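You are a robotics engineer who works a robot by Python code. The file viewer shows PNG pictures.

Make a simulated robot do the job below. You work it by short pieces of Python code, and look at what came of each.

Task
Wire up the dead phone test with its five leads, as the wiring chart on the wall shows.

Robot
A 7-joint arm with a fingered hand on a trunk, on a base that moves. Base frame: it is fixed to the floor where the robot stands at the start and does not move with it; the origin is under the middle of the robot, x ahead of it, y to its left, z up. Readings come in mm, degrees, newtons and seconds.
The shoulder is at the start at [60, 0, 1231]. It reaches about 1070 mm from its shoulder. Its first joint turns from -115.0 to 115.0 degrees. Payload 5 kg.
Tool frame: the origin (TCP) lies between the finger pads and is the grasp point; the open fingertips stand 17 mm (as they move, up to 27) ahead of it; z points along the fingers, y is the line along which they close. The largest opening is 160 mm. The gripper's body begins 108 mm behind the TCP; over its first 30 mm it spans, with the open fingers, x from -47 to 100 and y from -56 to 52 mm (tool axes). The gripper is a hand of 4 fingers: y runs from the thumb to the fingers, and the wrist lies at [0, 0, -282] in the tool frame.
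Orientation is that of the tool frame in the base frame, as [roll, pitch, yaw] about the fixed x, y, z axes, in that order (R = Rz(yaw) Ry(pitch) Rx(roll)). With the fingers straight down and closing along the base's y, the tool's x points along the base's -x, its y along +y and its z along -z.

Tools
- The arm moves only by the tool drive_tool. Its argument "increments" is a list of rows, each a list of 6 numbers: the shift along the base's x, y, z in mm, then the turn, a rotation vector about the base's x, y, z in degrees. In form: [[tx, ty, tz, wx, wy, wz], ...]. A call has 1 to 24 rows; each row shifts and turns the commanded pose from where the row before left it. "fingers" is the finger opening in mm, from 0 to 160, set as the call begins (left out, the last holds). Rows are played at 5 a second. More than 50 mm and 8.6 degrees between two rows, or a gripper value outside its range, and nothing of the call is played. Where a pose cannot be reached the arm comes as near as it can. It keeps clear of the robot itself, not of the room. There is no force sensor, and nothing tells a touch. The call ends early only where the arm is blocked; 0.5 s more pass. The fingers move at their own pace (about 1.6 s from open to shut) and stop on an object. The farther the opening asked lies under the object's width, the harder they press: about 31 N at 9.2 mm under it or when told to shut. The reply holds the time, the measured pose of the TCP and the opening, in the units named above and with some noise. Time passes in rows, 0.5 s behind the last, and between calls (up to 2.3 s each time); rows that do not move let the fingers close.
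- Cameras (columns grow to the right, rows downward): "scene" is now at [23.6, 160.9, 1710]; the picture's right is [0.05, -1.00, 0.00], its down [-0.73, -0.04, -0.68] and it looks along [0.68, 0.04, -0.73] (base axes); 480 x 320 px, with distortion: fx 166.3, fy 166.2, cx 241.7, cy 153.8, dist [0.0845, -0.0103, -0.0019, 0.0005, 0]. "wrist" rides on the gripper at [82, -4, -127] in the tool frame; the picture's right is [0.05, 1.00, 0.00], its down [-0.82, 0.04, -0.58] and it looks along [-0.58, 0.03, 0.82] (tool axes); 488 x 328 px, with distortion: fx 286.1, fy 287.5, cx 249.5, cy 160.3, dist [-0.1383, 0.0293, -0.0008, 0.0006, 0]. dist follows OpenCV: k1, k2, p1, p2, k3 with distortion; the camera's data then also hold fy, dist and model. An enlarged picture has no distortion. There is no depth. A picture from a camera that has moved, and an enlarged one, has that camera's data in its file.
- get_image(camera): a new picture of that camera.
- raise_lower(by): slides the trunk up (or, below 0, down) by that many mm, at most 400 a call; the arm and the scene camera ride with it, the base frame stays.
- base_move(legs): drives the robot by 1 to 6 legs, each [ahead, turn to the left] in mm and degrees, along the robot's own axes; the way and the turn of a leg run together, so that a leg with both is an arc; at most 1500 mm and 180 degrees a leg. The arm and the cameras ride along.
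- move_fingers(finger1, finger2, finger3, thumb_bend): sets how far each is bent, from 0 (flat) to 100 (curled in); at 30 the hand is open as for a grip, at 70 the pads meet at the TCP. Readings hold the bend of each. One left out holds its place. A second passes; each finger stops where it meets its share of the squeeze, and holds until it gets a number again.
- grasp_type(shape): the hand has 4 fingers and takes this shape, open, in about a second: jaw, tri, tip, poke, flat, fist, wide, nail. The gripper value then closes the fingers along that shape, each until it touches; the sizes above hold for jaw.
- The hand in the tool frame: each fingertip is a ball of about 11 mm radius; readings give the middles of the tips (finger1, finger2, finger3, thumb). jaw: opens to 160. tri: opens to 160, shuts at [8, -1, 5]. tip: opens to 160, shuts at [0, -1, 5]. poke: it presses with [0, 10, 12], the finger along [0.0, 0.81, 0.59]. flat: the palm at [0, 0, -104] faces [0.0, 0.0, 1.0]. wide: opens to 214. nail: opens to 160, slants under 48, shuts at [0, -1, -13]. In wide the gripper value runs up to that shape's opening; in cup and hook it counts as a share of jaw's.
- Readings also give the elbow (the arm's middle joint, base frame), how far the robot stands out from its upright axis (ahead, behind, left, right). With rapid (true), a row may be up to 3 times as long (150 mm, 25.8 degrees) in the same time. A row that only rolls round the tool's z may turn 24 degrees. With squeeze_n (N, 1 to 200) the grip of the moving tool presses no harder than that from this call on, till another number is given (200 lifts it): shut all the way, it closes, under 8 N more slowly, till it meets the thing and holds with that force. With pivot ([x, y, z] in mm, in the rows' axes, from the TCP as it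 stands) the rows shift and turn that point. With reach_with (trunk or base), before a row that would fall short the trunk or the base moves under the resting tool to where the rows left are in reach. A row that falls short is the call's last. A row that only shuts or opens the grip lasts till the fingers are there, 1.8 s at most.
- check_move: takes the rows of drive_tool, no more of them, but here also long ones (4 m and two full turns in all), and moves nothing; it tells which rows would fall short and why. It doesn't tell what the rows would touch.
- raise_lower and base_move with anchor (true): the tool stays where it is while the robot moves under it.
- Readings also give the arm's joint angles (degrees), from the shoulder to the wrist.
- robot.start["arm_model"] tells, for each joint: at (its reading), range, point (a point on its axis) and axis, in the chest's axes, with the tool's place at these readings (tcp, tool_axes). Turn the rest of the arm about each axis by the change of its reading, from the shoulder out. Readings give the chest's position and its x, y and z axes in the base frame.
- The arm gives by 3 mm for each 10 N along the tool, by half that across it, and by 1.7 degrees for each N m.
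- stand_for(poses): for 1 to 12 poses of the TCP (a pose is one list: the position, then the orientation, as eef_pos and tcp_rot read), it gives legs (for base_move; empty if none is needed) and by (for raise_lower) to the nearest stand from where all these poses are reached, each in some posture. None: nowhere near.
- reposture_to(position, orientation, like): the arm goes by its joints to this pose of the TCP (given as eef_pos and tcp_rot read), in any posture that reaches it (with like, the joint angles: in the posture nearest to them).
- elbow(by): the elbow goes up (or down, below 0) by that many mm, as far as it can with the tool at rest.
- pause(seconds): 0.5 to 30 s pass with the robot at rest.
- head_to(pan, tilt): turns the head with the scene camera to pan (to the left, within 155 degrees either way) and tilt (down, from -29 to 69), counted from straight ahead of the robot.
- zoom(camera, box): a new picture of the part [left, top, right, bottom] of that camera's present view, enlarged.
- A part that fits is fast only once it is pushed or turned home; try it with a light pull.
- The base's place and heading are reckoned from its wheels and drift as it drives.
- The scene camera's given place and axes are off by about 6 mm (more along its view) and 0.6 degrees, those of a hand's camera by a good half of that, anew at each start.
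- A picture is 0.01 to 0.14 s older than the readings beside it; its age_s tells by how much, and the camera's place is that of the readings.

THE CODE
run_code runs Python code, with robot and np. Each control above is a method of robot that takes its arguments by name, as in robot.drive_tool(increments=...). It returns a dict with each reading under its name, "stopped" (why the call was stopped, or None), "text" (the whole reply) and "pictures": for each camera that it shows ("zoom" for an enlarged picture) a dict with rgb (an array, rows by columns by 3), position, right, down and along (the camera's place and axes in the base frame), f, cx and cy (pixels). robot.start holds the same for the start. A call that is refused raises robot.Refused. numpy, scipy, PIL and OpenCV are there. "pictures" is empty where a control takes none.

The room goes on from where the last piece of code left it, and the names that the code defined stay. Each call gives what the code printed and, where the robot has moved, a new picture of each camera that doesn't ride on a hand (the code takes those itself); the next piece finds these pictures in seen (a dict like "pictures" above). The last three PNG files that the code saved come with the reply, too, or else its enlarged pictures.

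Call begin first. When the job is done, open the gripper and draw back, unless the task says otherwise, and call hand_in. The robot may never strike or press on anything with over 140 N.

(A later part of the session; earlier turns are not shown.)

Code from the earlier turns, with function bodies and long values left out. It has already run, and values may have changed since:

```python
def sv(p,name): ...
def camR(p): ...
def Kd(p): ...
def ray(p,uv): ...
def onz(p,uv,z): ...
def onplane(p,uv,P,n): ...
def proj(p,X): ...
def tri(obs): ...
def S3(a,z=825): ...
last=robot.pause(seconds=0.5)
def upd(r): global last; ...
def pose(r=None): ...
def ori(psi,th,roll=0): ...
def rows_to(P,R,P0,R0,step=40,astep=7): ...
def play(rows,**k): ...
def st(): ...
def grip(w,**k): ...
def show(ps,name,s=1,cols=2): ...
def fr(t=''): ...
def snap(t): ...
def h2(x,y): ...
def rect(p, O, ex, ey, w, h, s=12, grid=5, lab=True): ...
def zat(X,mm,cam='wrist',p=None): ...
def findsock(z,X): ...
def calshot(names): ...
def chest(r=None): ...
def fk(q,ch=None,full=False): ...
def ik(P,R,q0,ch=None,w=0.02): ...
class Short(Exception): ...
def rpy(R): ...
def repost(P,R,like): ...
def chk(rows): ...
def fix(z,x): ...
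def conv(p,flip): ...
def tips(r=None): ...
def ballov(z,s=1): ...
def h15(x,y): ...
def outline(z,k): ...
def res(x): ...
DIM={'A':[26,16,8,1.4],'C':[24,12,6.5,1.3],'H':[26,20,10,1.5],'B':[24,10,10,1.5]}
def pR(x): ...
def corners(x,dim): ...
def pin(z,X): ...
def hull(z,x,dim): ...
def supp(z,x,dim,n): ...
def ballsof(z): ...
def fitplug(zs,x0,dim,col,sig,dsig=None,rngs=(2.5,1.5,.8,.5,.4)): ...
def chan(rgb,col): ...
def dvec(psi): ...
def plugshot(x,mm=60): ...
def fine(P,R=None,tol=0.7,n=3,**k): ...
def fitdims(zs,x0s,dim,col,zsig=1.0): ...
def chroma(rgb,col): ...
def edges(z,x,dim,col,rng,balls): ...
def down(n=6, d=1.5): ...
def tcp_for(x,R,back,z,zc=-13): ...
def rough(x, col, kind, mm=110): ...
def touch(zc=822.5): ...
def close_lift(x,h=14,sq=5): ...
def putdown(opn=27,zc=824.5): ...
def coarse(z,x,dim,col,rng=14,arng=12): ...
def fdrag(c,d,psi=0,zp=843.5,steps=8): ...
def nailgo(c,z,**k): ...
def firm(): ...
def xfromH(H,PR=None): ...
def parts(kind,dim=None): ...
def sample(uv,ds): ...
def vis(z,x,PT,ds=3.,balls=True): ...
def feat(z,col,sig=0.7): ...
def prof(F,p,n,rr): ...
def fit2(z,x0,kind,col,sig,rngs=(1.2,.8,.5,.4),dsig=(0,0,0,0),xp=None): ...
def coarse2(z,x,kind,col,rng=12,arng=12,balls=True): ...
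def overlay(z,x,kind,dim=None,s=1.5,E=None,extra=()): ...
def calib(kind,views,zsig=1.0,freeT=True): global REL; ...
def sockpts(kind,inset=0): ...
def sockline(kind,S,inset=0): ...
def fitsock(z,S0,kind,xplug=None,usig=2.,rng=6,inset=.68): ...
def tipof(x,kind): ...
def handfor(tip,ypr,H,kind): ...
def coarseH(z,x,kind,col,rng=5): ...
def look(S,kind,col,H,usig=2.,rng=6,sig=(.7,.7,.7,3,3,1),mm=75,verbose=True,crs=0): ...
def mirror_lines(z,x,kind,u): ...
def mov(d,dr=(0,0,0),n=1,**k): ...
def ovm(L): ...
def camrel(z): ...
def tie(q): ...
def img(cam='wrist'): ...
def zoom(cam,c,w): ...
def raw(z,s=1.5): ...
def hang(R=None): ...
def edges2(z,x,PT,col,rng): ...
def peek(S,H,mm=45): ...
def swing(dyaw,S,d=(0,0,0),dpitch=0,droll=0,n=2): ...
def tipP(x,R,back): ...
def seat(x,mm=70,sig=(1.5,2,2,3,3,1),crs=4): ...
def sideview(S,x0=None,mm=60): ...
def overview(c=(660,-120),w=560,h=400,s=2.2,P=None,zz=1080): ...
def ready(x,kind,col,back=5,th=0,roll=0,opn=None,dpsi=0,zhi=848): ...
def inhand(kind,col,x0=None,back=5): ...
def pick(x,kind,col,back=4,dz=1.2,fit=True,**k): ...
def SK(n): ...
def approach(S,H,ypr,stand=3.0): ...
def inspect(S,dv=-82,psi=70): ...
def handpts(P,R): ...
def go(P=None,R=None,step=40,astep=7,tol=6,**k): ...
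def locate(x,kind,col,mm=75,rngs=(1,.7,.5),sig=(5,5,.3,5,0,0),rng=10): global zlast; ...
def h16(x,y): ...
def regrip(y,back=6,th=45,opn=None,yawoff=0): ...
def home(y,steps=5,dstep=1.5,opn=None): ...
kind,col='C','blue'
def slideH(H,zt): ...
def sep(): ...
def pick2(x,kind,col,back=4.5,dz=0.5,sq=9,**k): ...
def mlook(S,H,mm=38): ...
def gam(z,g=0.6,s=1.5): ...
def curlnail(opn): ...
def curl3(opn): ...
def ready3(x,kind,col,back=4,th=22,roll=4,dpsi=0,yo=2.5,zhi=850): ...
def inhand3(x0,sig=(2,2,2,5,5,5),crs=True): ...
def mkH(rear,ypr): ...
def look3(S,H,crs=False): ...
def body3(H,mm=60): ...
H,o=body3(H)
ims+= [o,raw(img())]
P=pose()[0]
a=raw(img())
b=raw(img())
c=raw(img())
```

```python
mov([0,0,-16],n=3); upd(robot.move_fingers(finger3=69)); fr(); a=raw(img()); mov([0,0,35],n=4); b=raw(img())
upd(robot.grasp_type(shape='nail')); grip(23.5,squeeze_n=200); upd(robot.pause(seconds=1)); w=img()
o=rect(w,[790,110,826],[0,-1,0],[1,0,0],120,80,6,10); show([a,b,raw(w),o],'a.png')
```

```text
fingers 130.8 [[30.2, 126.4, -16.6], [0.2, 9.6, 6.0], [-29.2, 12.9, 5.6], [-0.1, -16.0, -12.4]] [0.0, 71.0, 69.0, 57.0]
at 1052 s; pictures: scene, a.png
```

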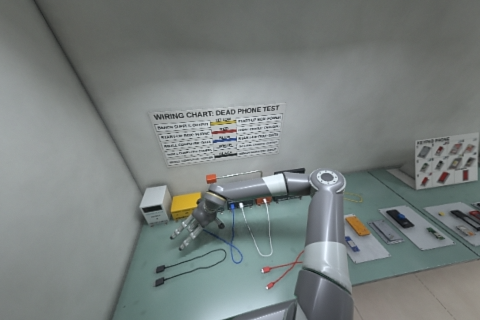

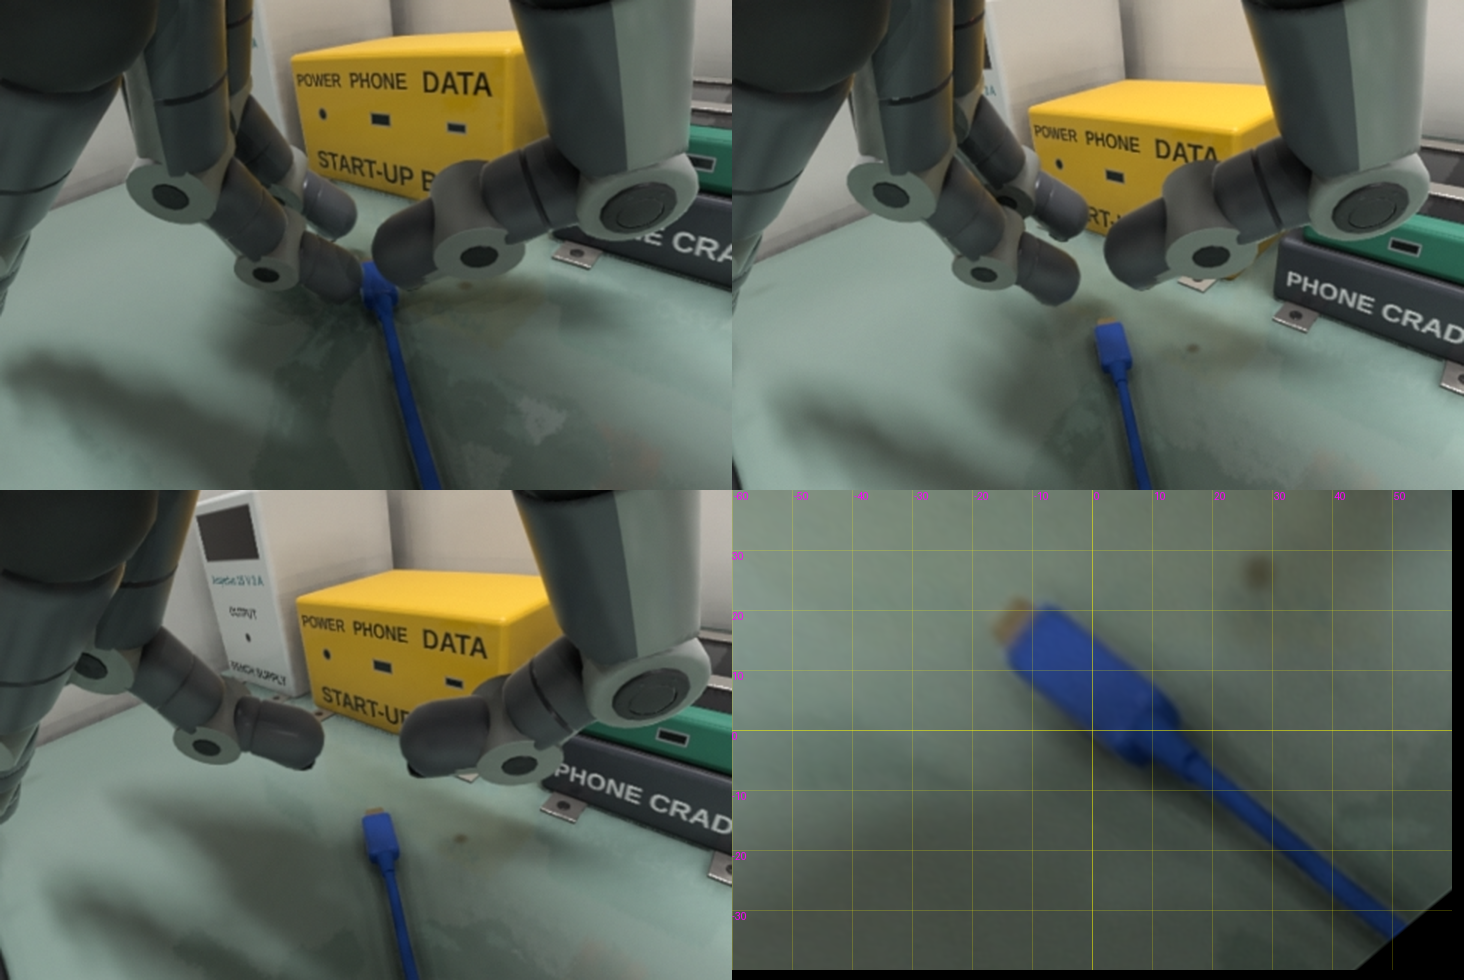

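```python
def pickT(x,kind,col,back=4.0,th=25,roll=7,dz=2.0,**k):
    if last['shape']!='nail': upd(robot.grasp_type(shape='nail'))
    opn=DIM[kind][1]+10.5
    if abs(last['width']-opn)>3.5: grip(opn,squeeze_n=200)
    x,o=ready3(x,kind,col,back=back,th=th,roll=roll,yo=1.0,**k); touch(x[2]-DIM[kind][2]/2+dz); g0=plugshot(x,70)
    x1,g1,g2=close_lift(x,h=14)
    if last['width']<(DIM[kind][1]-11.5): show([o,raw(g0),raw(g1),raw(g2)],'a.png'); raise Short('missed')
    x1=x.copy(); x1[2]+=13; x1[3]+=k.get('dpsi',0)-1.5
    xh,H,o0=inhand3(x1); mov([0,0,12],n=2)
    grip(0,squeeze_n=200); fr('full'); upd(robot.pause(seconds=1.2)); fr('full')
    upd(robot.move_fingers(finger1=0,finger3=0)); upd(robot.pause(seconds=1)); fr('flat')
    H,o1=body3(H); show([raw(g0),raw(g1),o0,o1],'a.png'); return H
H=pickT(np.array([790,101,0,52,0,0.]),'C','blue',dpsi=-3)
upd(robot.pause(seconds=3)); H,o=body3(H); show([o],'b.png')
```

```text
loc [791.57 102.38 825.53  51.6    0.     0.  ] 0.02177036048988106
loc [790.06 100.71 825.31  51.56   0.     0.  ] 0.03584468143340218 off [-0.83 -0.08]
loc [790.15 102.27 824.85  51.39   0.     0.  ] 0.03239317547897762 off [-0.56  0.99]
loc [790.84 101.55 826.93  51.52   0.     0.  ] 0.02245449491312819 off [0.43 0.28]
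touch z 824.6 roll 6.8
shut nail 5.4 [[30.1, 110.3, -3.3], [0.0, 10.9, -12.4], [-29.9, 106.2, -0.5], [0.5, -17.5, -13.2]] [15.0, 74.0, 17.0, 58.0]
lift nail 4.9 [[30.1, 107.8, -2.5], [0.4, 11.3, -11.2], [-30.2, 107.9, -2.1], [0.5, -17.5, -13.2]] [16.0, 74.0, 16.0, 58.0]
in hand rear [ 6.99 -2.53 -3.99] tip [-22.5   -4.09   8.27] ypr [ -3.04 -22.55  -9.23] world [791.19 103.24 836.62  45.57   2.26  -0.96] rms 0.007 sep 28.8 dz -2.0
full nail 3.9 [[30.3, 102.6, -0.2], [0.4, 11.3, -11.2], [-29.7, 103.6, 0.2], [0.5, -17.5, -13.2]] [20.0, 74.0, 19.0, 58.0]
full nail 2.2 [[30.0, 94.2, 4.3], [0.4, 11.3, -11.2], [-30.2, 96.6, 3.4], [0.2, -17.0, -13.2]] [27.0, 74.0, 26.0, 59.0]
flat fingers 132.0 [[30.4, 127.3, -16.9], [0.4, 11.3, -11.2], [-31.0, 125.9, -16.9], [0.2, -17.0, -13.2]] [0.0, 74.0, 0.0, 59.0]
t 1064.4 rear [ 7.04 -2.43 -3.48] tip [-22.39  -3.61   8.96] ypr [ -2.29 -22.9   -7.51] world [46.3   2.    0.44] rms 0.020 [11.3, -11.2] [-17.0, -13.2]
t 1067.4 rear [ 7.   -2.44 -3.41] tip [-22.42  -3.57   9.08] ypr [ -2.21 -23.    -7.25] world [46.39  1.92  0.67] rms 0.015 [11.3, -11.2] [-17.0, -13.2]
at 1067 s; pictures: scene, a.png, b.png
```

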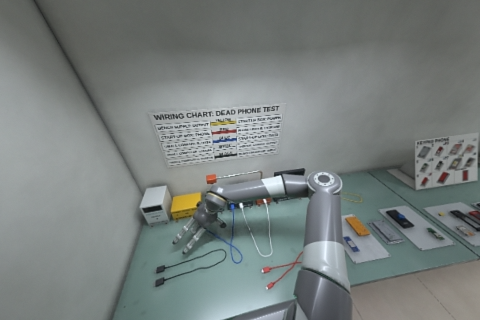

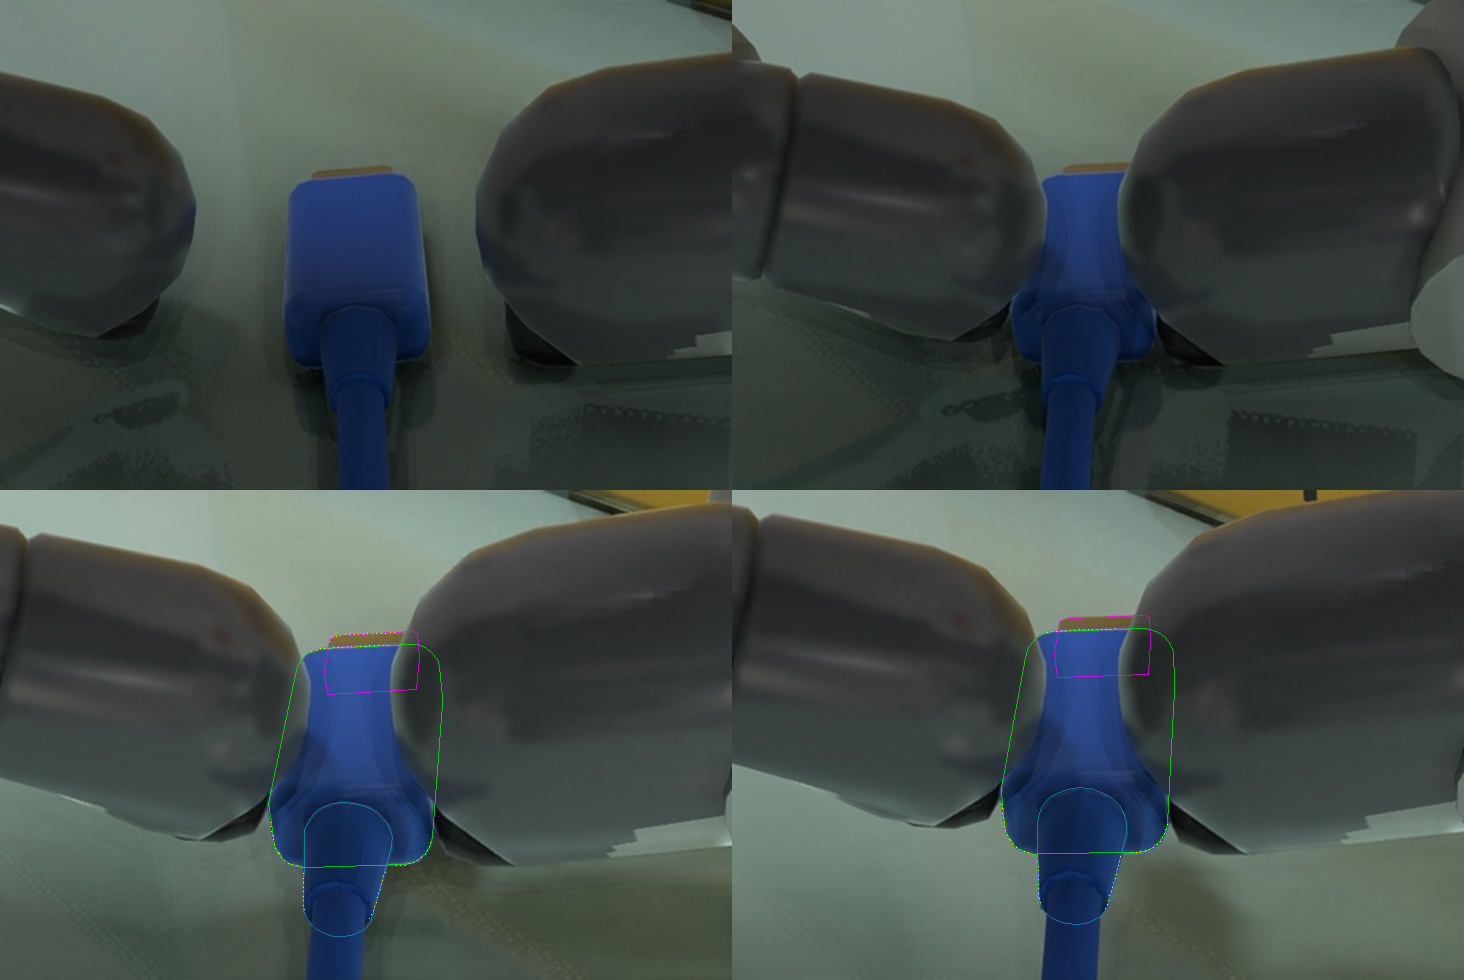

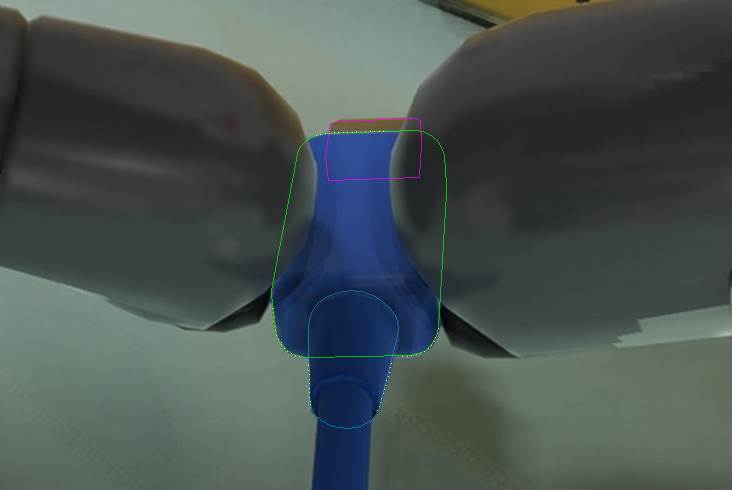

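```python
S=np.array([868.3,123.5,867.3])
f3=np.array(last['fingertips'][2]); b3=np.array([-30,45,-104.])
for ps in (0,2,4):
    P,R=handfor(S+[6.7,0,0],[ps,2,0],H,kind); print(ps,hang(R),'f3-S',P+R@f3-S,'link',P+R@(f3*.8+b3*.2)-S)
P,R=handfor([818,118,866],[22,1,0],H,kind); go(P,R,step=10,astep=4)
P,R=handfor(S-[25,0,0],[2,2,0],H,kind); go(P,R,step=10,astep=4); H,o1=body3(H)
P,R=handfor(S-[9,0,0],[2,2,0],H,kind); go(P,R,step=6,astep=3); H,o2=body3(H)
S,z2,oo=mlook(S,H,34); show([o1,o2,oo[0],gam(z2)],'a.png')
```

```text
0 [-0.7  25.09  6.96] f3-S [ -1.59 125.48  41.22] link [ -8.5  107.39  55.01]
2 [ 1.3  25.09  6.96] f3-S [ -5.97 125.11  41.22] link [-12.23 106.79  55.01]
4 [ 3.3  25.09  6.96] f3-S [-10.33 124.59  41.22] link [-15.95 106.07  55.01]
t 1070.6 rear [ 7.1  -2.44 -3.42] tip [-22.41  -3.32   8.84] ypr [ -1.72 -22.54  -6.8 ] world [2.31 2.93 0.54] rms 0.012 [11.3, -11.2] [-17.0, -13.2]
t 1071.5 rear [ 7.18 -2.45 -3.36] tip [-22.38  -3.24   8.79] ypr [ -1.53 -22.34  -5.77] world [2.15 2.23 0.51] rms 0.023 [11.3, -11.2] [-17.0, -13.2]
TCP [836.73 125.29 867.1 ] hand [ 1.2 24.6  6.2] sock [870.68 123.25 866.75] 99 tip-sock (fixed H) [-9.77  0.28  1.4 ] ypr [2.15 2.23 0.51] f3 [849.67 248.93 907.64]
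at 1071 s; pictures: scene, a.png
```

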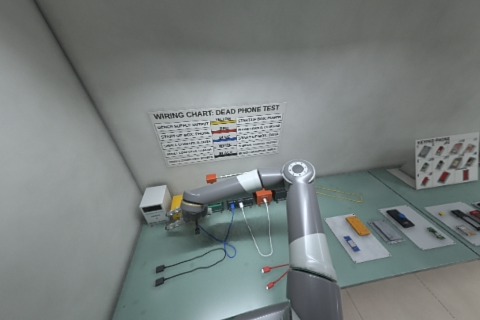

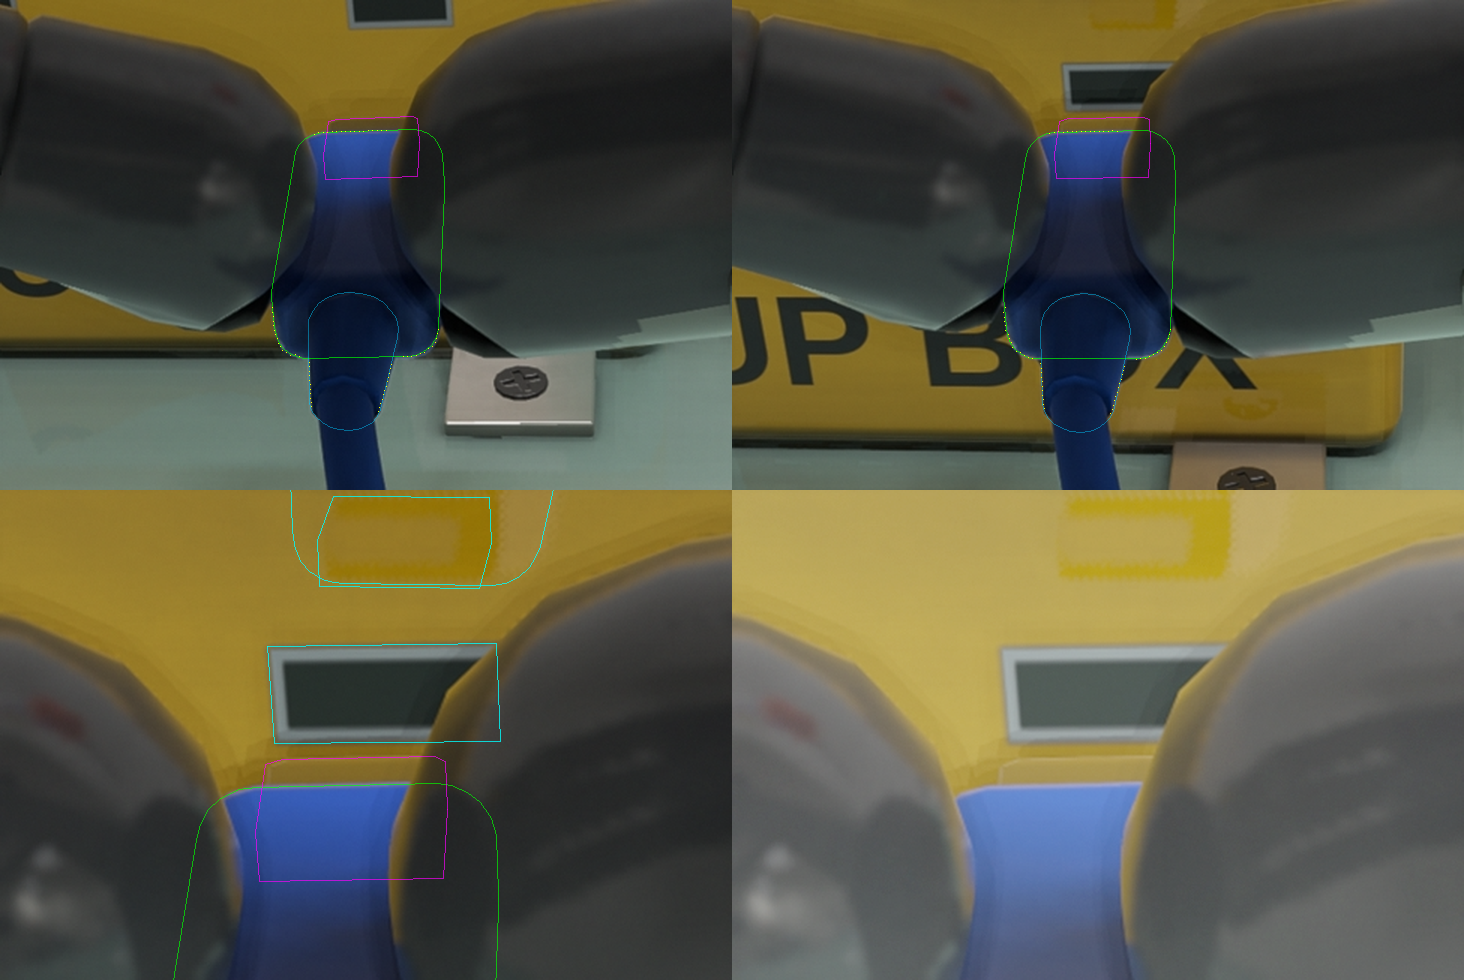

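```python
mov([7.3,-0.1,-1.5],n=2); S_,z2,oo=mlook(S,H,30); show([oo[0],gam(z2)],'a.png',s=1.2)
```

```text
TCP [843.46 125.9  864.6 ] hand [ 1.1 24.5  6.3] sock [870.68 123.62 866.11] 63 tip-sock (fixed H) [-3.04  0.49 -0.51] ypr [2.09 2.13 0.6 ] f3 [856.6  249.46 905.31]
at 1072 s; pictures: scene, a.png
```

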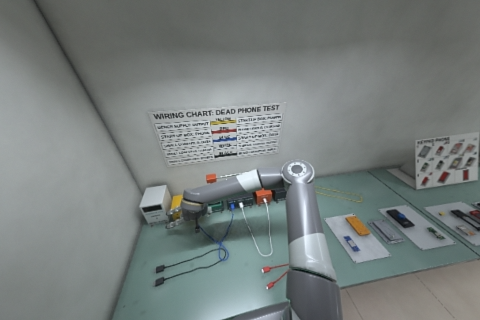

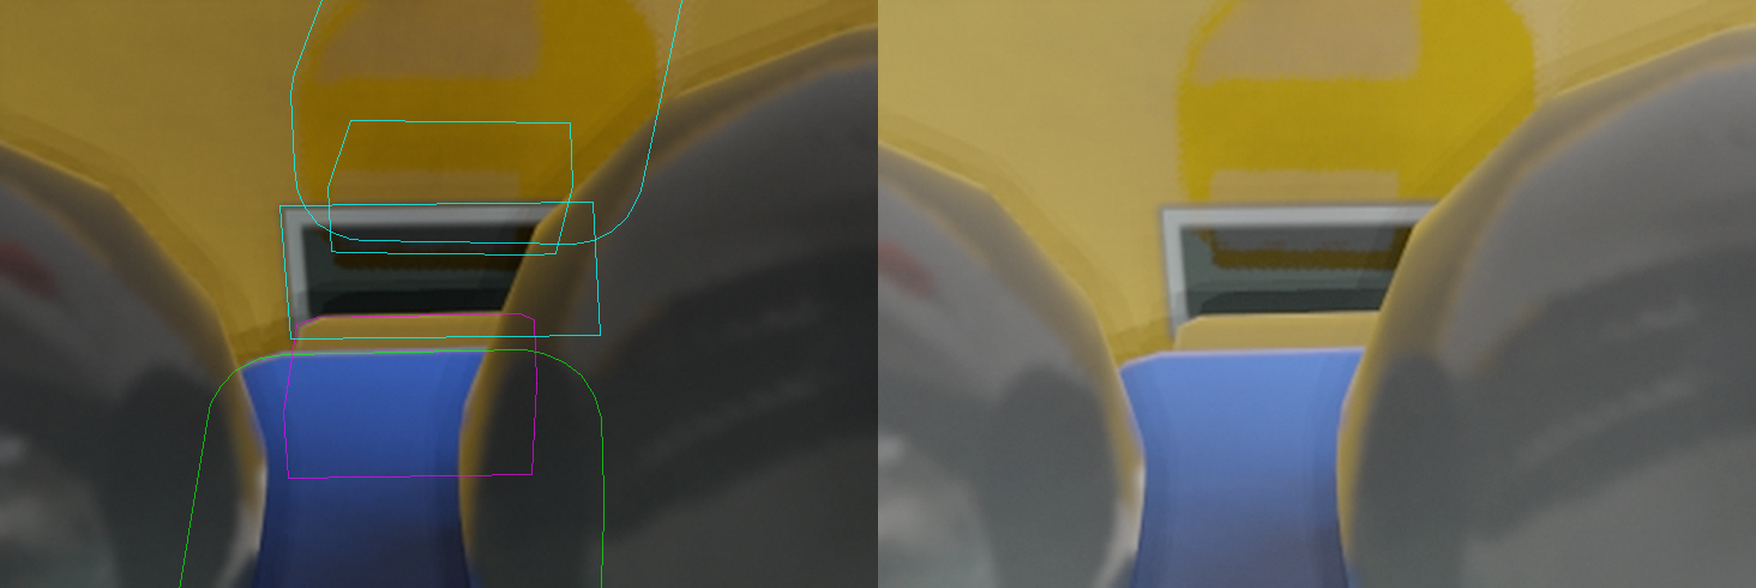

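```python
mov([1.0,-0.5,0.9]); S_,z2,oo=mlook(S,H,30); show([oo[0],gam(z2)],'a.png',s=1.2)
```

```text
TCP [843.3  124.79 864.6 ] hand [ 1.1 24.5  6.3] sock [870.68 123.81 864.74] 64 tip-sock (fixed H) [-3.2  -0.81  0.86] ypr [2.09 2.13 0.6 ] f3 [856.45 248.35 905.31]
at 1073 s; pictures: scene, a.png
```

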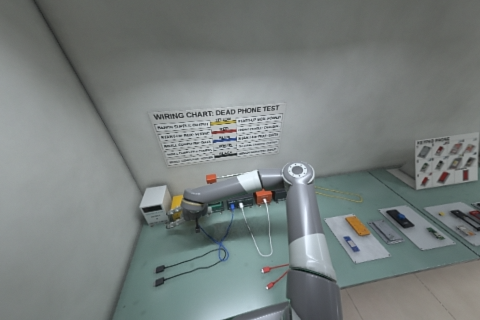

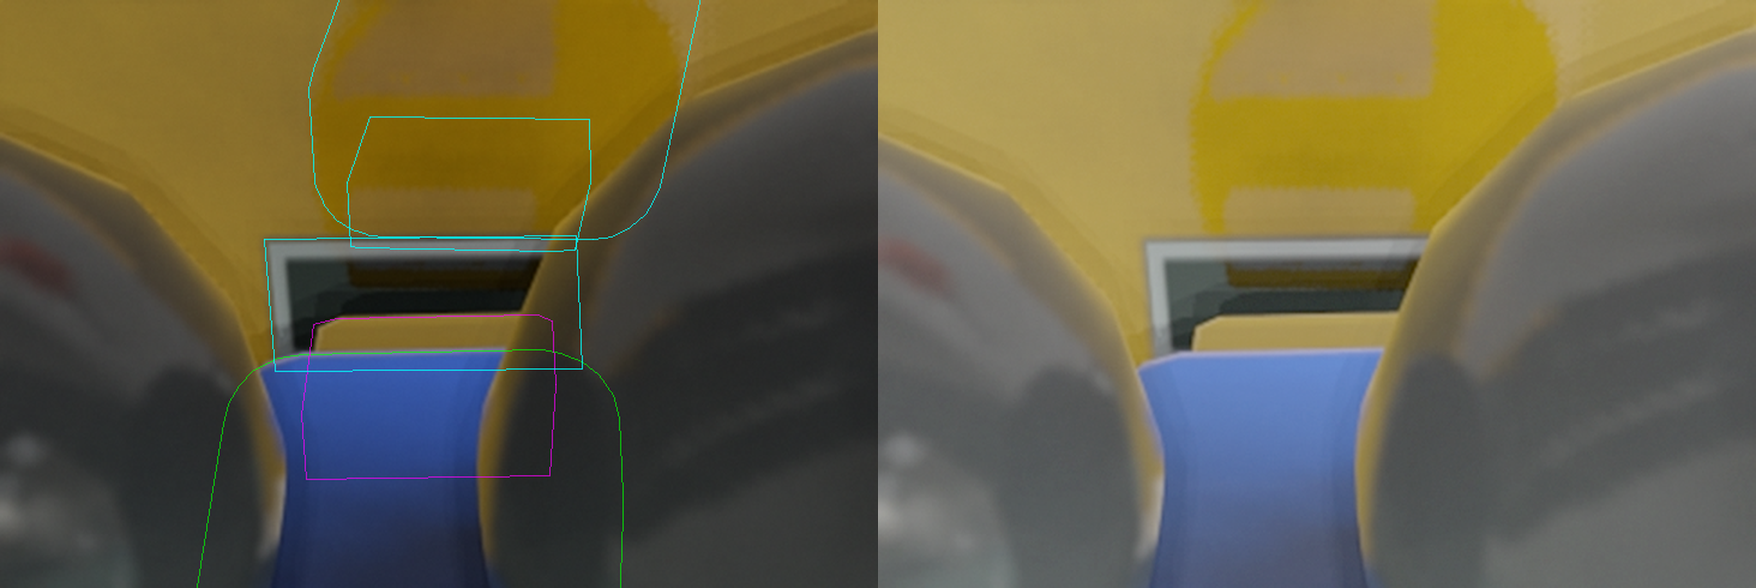

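```python
mov([0.5,0.45,0.15]); z2=zat(S-[2,0,0],30); print(pose()[0]); show([gam(z2)],'a.png',s=1.2)
```

```text
[843.75 126.75 865.7 ]
at 1074 s; pictures: scene, a.png
```

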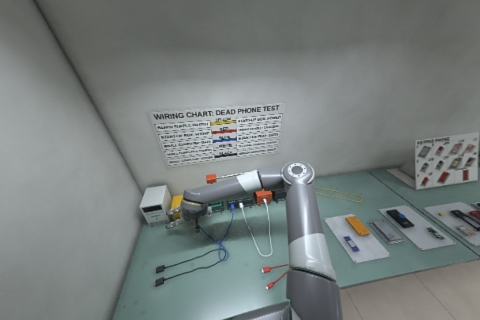

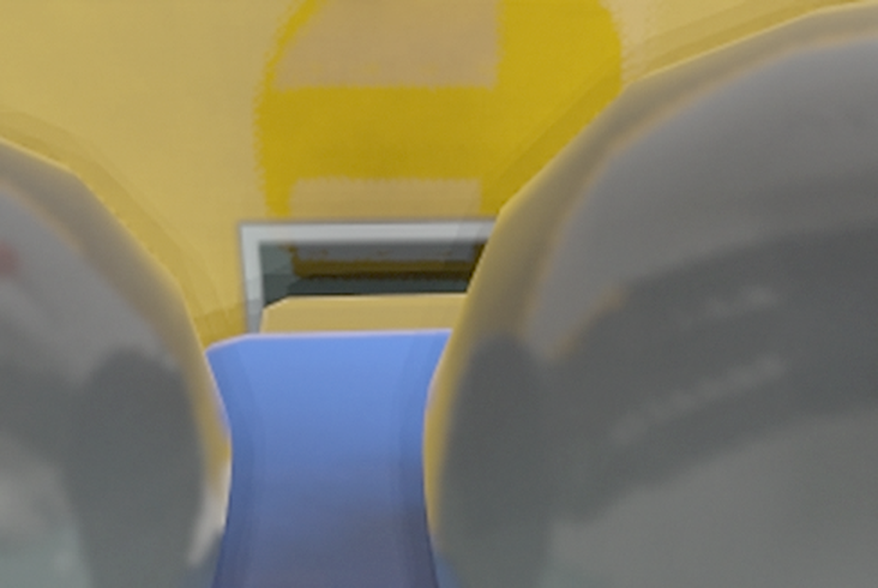

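```python
ims=[]
for d in ([1.2,-0.1,0.25],[1.3,0,0],[1.3,0,0],[1.3,0,0]):
    mov(d); print(pose()[0],hang(),sep()); ims.append(gam(zat(S-[8,0,0],45)))
show(ims,'a.png')
```

```text
[844.73 126.22 865.1 ] [ 1.1 24.5  6.2] sep 28.3 dz -2.0
[845.23 126.15 865.  ] [ 1.2 24.5  6.2] sep 28.3 dz -2.0
[847.13 126.15 865.7 ] [ 1.1 24.5  6.2] sep 28.3 dz -2.0
[847.29 126.   866.1 ] [ 1.2 24.4  6.3] sep 28.3 dz -2.0
at 1076 s; pictures: scene, a.png
```

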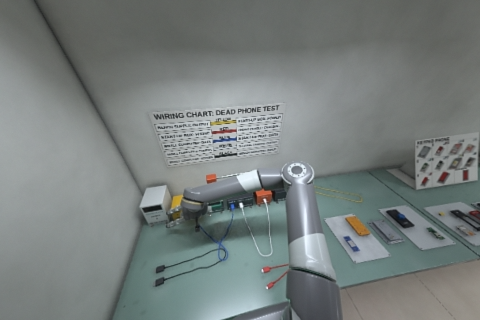

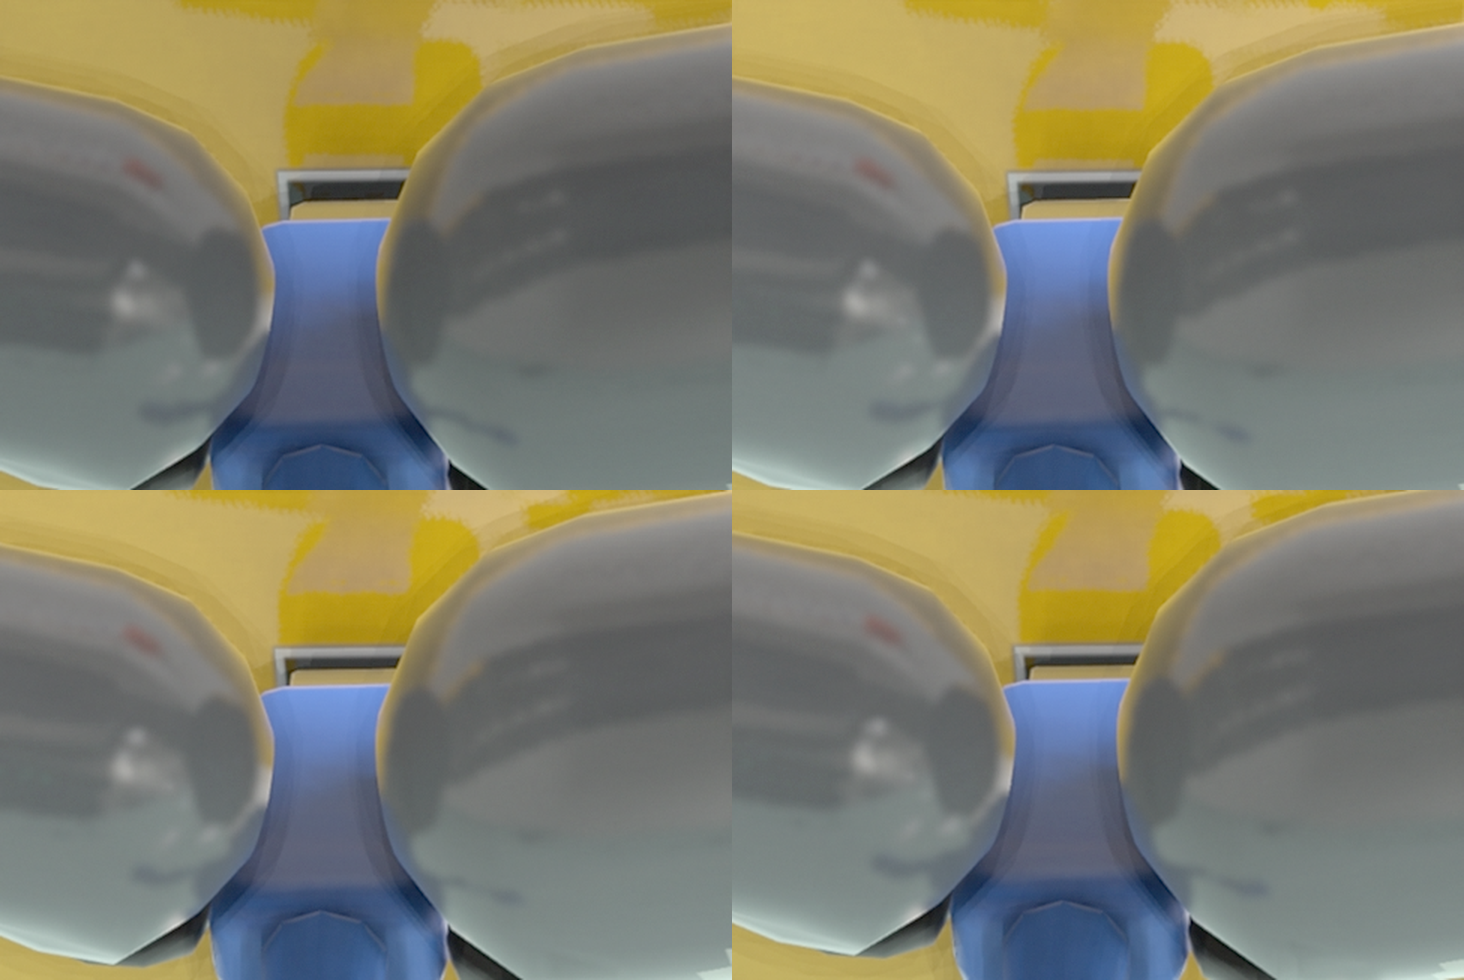

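```python
ims=[]
for d in ([1.3,0,0],[1.3,0,0],[1.3,0,0],[1.3,0,0]):
    mov(d); print(pose()[0],hang(),sep()); ims.append(gam(zat(S-[8,0,0],45)))
show(ims,'a.png')
```

```text
[848.3 126.5 865.5] [ 1.2 24.4  6.2] sep 28.3 dz -2.0
[849.6 124.7 865.1] [ 1.1 24.4  6.2] sep 28.3 dz -2.0
[851.87 126.47 865.8 ] [ 1.1 24.5  6.2] sep 28.3 dz -2.0
[852.25 125.4  865.3 ] [ 1.3 24.6  6.2] sep 28.1 dz -3.1
at 1079 s; pictures: scene, a.png
```

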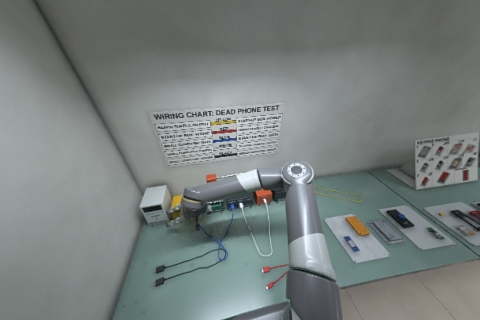

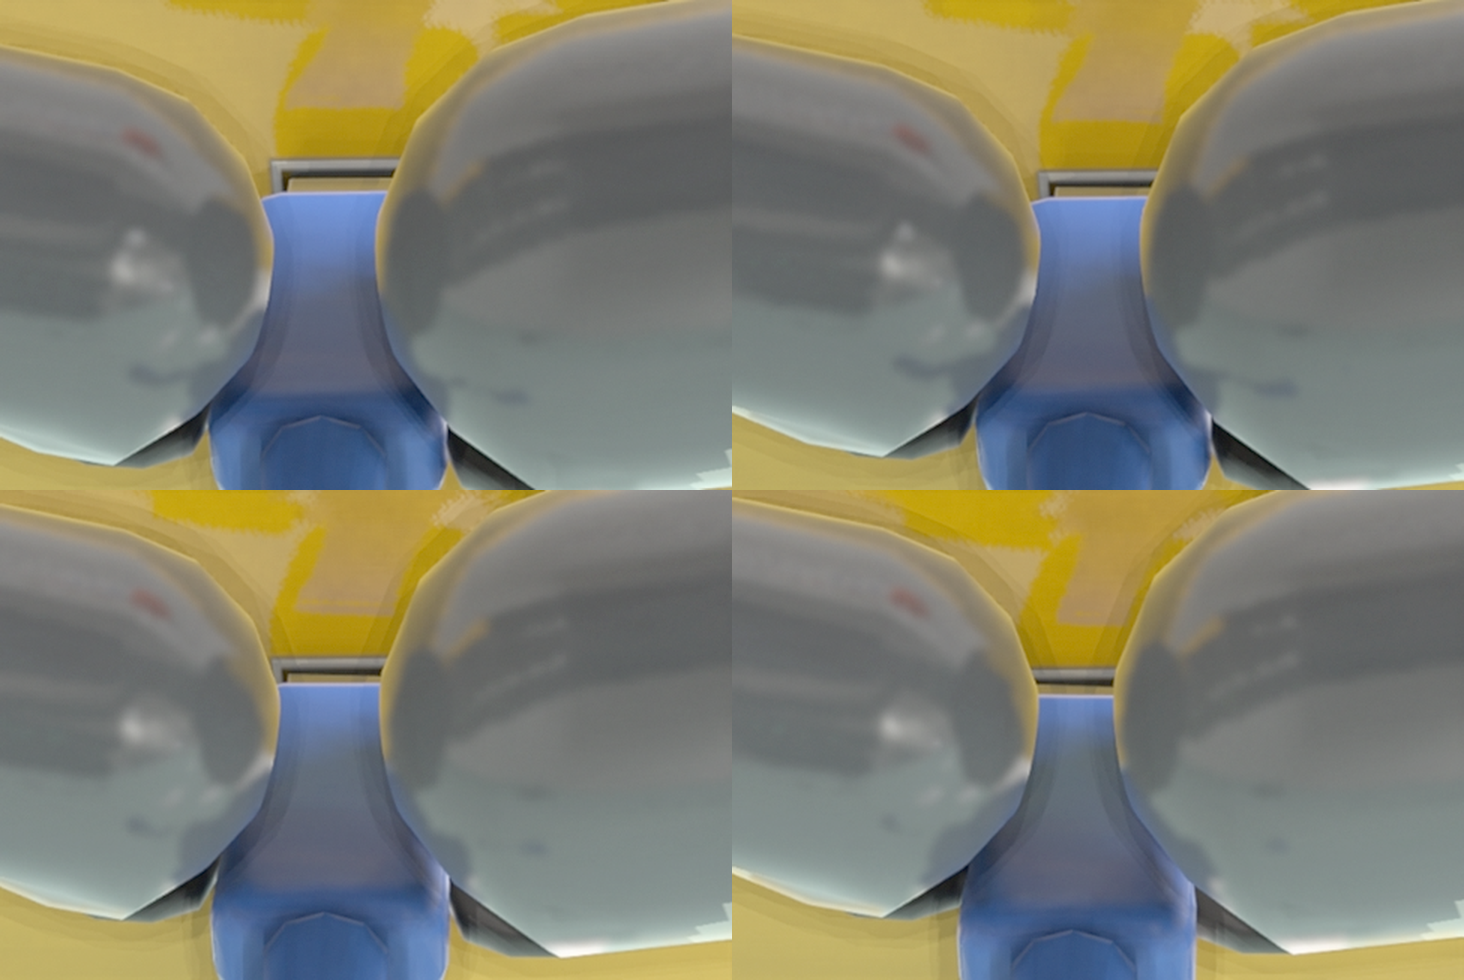

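```python
mov([-1.2,0,0]); grip(23.5,squeeze_n=200); fr(); a=gam(zat(S-[12,0,0],55)); mov([-10,0,8],n=2); mov([-10,0,14],n=2)
y,o=seat(np.r_[S-[28.5,1,0],2,0,0],crs=4); show([a,o],'a.png')
```

```text
nail 23.6 [[29.8, 124.6, -15.0], [0.4, 21.2, -11.8], [-31.1, 124.5, -15.6], [-0.5, -25.1, -14.1]] [0.0, 70.0, 1.0, 55.0]
plug [840.08 122.73 865.32   3.24   1.85   1.67] rms 0.017 balls mid in plug frame [-10.29   2.04  34.71]
at 1082 s; pictures: scene, a.png
```

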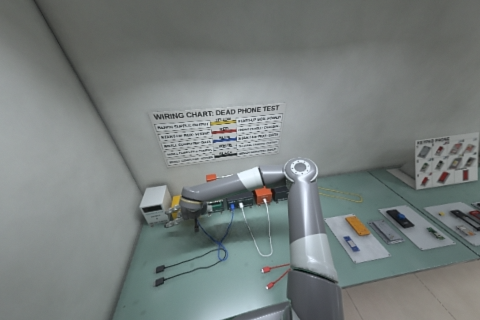

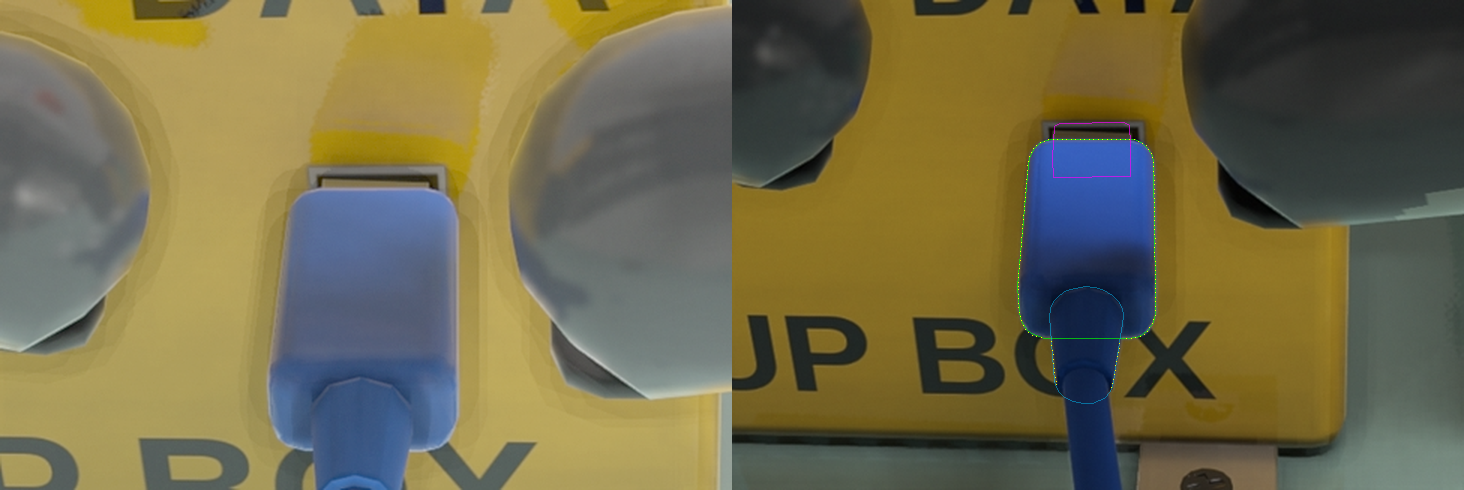

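```python
def regrip(y,back=6,th=45,opn=None,yawoff=0,roll=0):
    opn=opn or DIM[kind][1]+11
    P0=pose()[0]; go([min(P0[0],805),P0[1],max(P0[2],915)])
    R=ori(y[3]+yawoff,th,roll); go(tipP(y,R,back)-R[:,2]*70,R)
    if last['shape']!='tip': upd(robot.grasp_type(shape='tip'))
    grip(opn,squeeze_n=200); os_=[]
    go(tipP(y,R,back)-R[:,2]*28,R,step=15); y,o=seat(y,sig=(1.5,2,2,3,3,1),crs=4); os_.append(o); ypr=y[3:].copy()
    for far in (10,0,0):
        d=tipP(y,R,back)-R[:,2]*far-pose()[0]
        if far==0 and np.linalg.norm(d)<0.9: break
        mov(d,n=2); y[3:]=ypr; y,o=seat(y,sig=(1,2,2,1,1,1),crs=4); os_.append(o)
    show(os_[-3:]+[raw(img())],'a.png'); return y
y=regrip(y); st()
```

```text
plug [839.19 122.17 865.14   3.05   2.09   1.52] rms 0.019 balls mid in plug frame [-12.65   1.88  18.22]
plug [839.19 122.49 865.13   3.     2.17   1.97] rms 0.009 balls mid in plug frame [-1.14 -1.71  7.6 ]
plug [839.33 122.24 864.2    2.82   2.17   1.97] rms 0.010 balls mid in plug frame [ 6.86 -0.81 -0.2 ]
plug [839.06 122.45 864.66   3.02   2.03   1.98] rms 0.010 balls mid in plug frame [ 5.53 -0.43 -0.22]
P [841.25 123.68 868.2 ] z [ 0.7   0.04 -0.71] y [-0.06  1.   -0.  ] w 22.9 q [18.6, 65.3, 64.5, 124.5, -153.8, 82.3, 4.3] elb [ 644.77 -221.44 1283.9 ] chest [ 235.58 -138.96 1137.7 ]
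at 1092 s; pictures: scene, a.png
```

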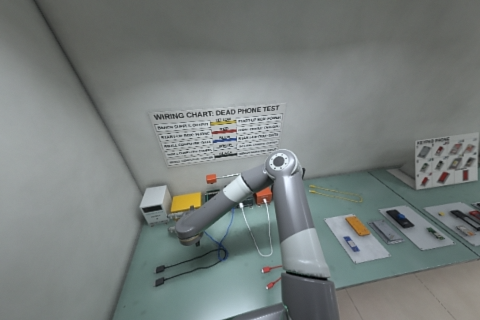

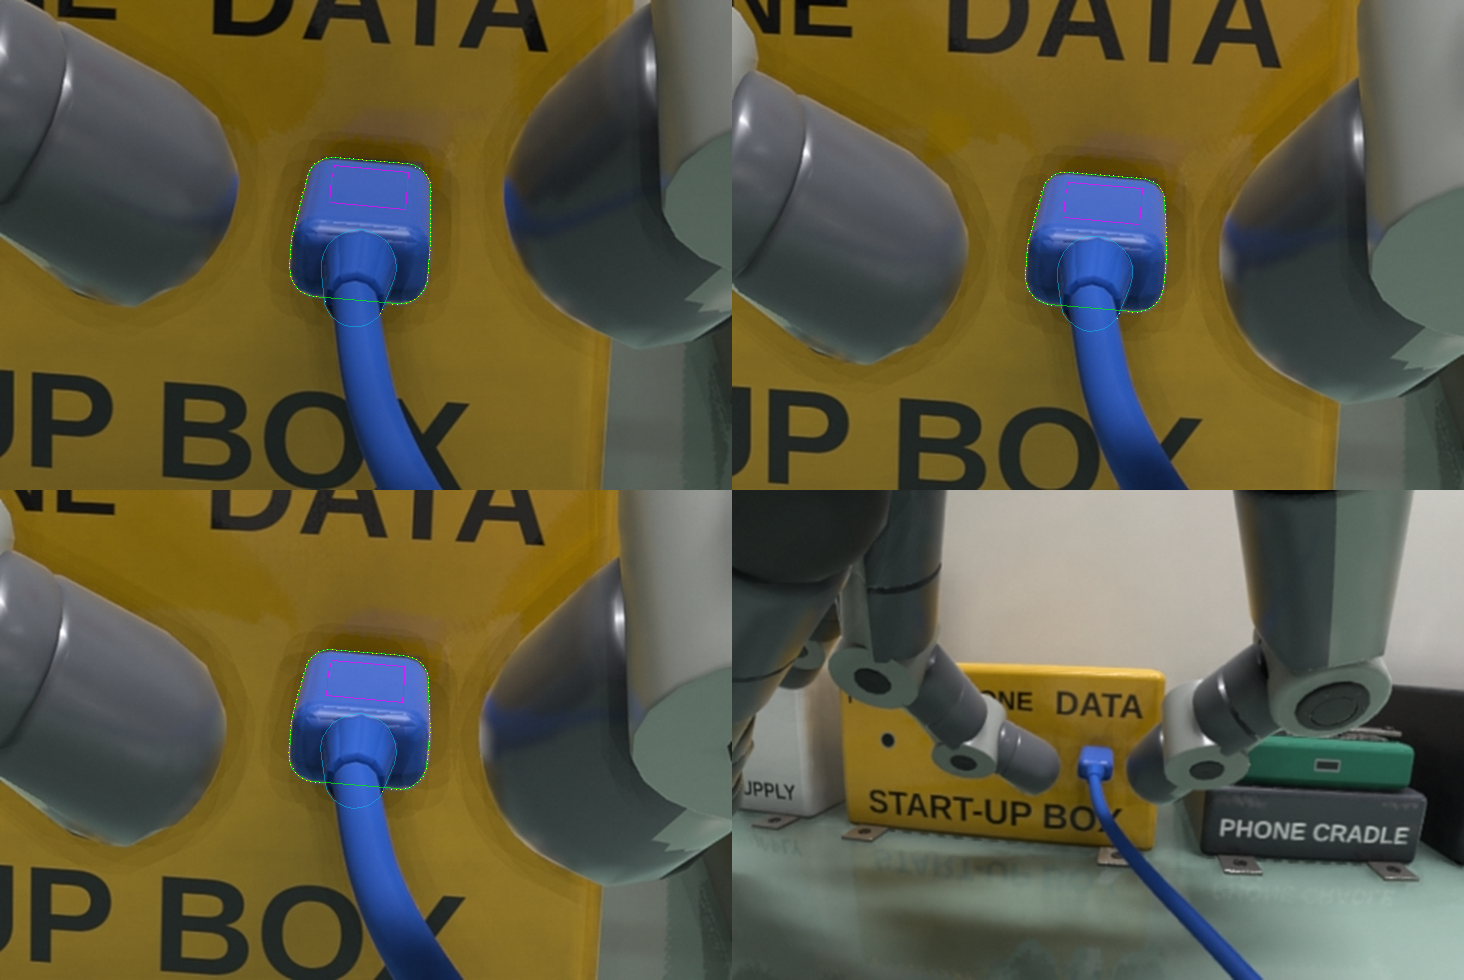

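```python
def closehome(y):
    grip(max(3.5,DIM[kind][1]-11.5) if kind!='C' else 0,squeeze_n=200); fr('closed'); upd(robot.pause(seconds=.5)); fr('closed'); print(pose()[0],hang())
    upd(robot.move_fingers(finger1=0,finger3=0)); fr('flat'); print(pose()[0],hang())
    Sm=y[:3]+pR(y)[:,0]*(DIM[kind][0]+3.5)
    swing(-y[3],Sm,d=[1,0,0],dpitch=-y[4]*.7,droll=-y[5]*.5,n=3); print(pose()[0],hang()); return Sm
def push(Sm,n=4,d=1.5):
    ims=[]
    for i in range(n):
        mov([d,0,0]); print('TCP',pose()[0],hang()); ims.append(gam(zat(Sm+[-4,0,1],36),.7,1.0))
    show(ims,'a.png',cols=3)
Sm=closehome(y); push(Sm,6)
```

```text
closed tip 8.0 [[29.9, 120.7, -11.1], [-0.2, 13.7, 5.6], [-29.8, 113.4, -6.1], [0.5, -16.5, 3.9]] [5.0, 69.0, 9.0, 68.0]
closed tip 8.1 [[30.0, 107.4, -2.7], [-0.2, 13.7, 5.6], [-30.3, 107.6, -2.3], [-0.8, -14.8, 3.3]] [17.0, 69.0, 15.0, 68.0]
[842.8  124.22 868.6 ] [ 3.3 44.7 -0.1]
flat fingers 130.7 [[29.4, 126.2, -15.9], [-0.2, 13.7, 5.6], [-30.2, 122.2, -13.3], [-0.8, -14.8, 3.3]] [1.0, 69.0, 2.0, 68.0]
[842.7  124.25 868.6 ] [ 3.3 44.7 -0.1]
[840.62 124.32 870.  ] [ 1.  43.4 -1.1]
TCP [840.87 124.76 869.7 ] [ 0.9 43.3 -1.1]
TCP [841.03 124.6  870.1 ] [ 1.  43.3 -1.2]
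TCP [841.15 124.66 869.9 ] [ 1.  43.3 -1.2]
TCP [841.79 124.98 868.6 ] [ 1.  43.3 -1.2]
TCP [843.75 125.17 868.2 ] [ 1.1 43.2 -1.2]
TCP [846.94 125.27 869.3 ] [ 1.1 43.2 -1.2]
at 1099 s; pictures: scene, a.png
```

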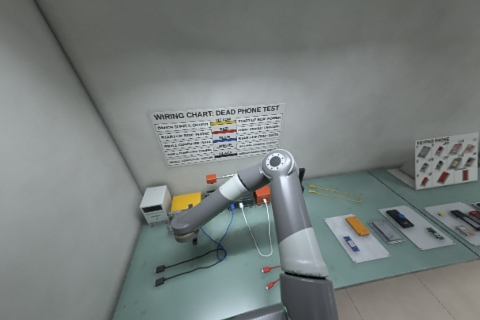

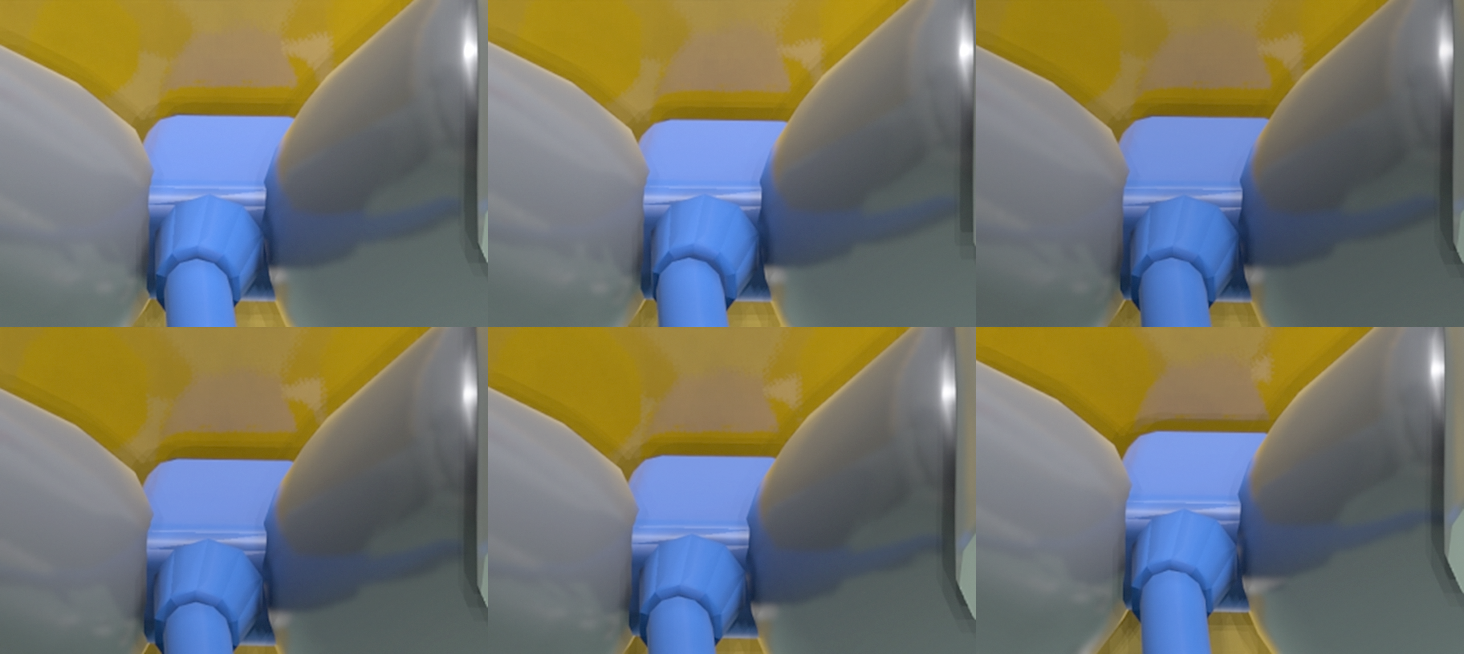

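```python
def finish(Sm,extra=2.0,unload=6.0):
    ims=[]
    for d in (extra,-unload,-1.5,5.5,-4.0):
        mov([d,0,0],n=2); print(d,'TCP',pose()[0],hang()); ims.append(gam(zat(Sm+[-4,0,1],36),.7,1.0))
    grip(DIM[kind][1]+11,squeeze_n=200); R=pose()[1]; mov(-R[:,2]*30,n=3); mov([0,0,25],n=2); show(ims,'a.png',cols=3)
finish(Sm)
upd(robot.grasp_type(shape='nail')); grip(40)
o=inspect(np.array([868.3,123.5,867.3]),dv=-82,psi=70); show(o,'b.png')
```

```text
2.0 TCP [847.48 125.3  869.2 ] [ 1.  43.1 -1.2]
-6.0 TCP [846.91 125.17 869.7 ] [ 0.9 43.4 -1. ]
-1.5 TCP [846.69 125.14 869.8 ] [ 0.8 43.5 -1.1]
5.5 TCP [847.26 125.27 869.2 ] [ 0.9 43.4 -1.2]
-4.0 TCP [846.91 125.17 869.8 ] [ 0.8 43.4 -1. ]
plug [846.13 124.26 867.27  -0.98  -0.93  -3.19] front [871.33 123.83 866.86] 0.013152773360991127
at 1115 s; pictures: scene, a.png, b.png
```

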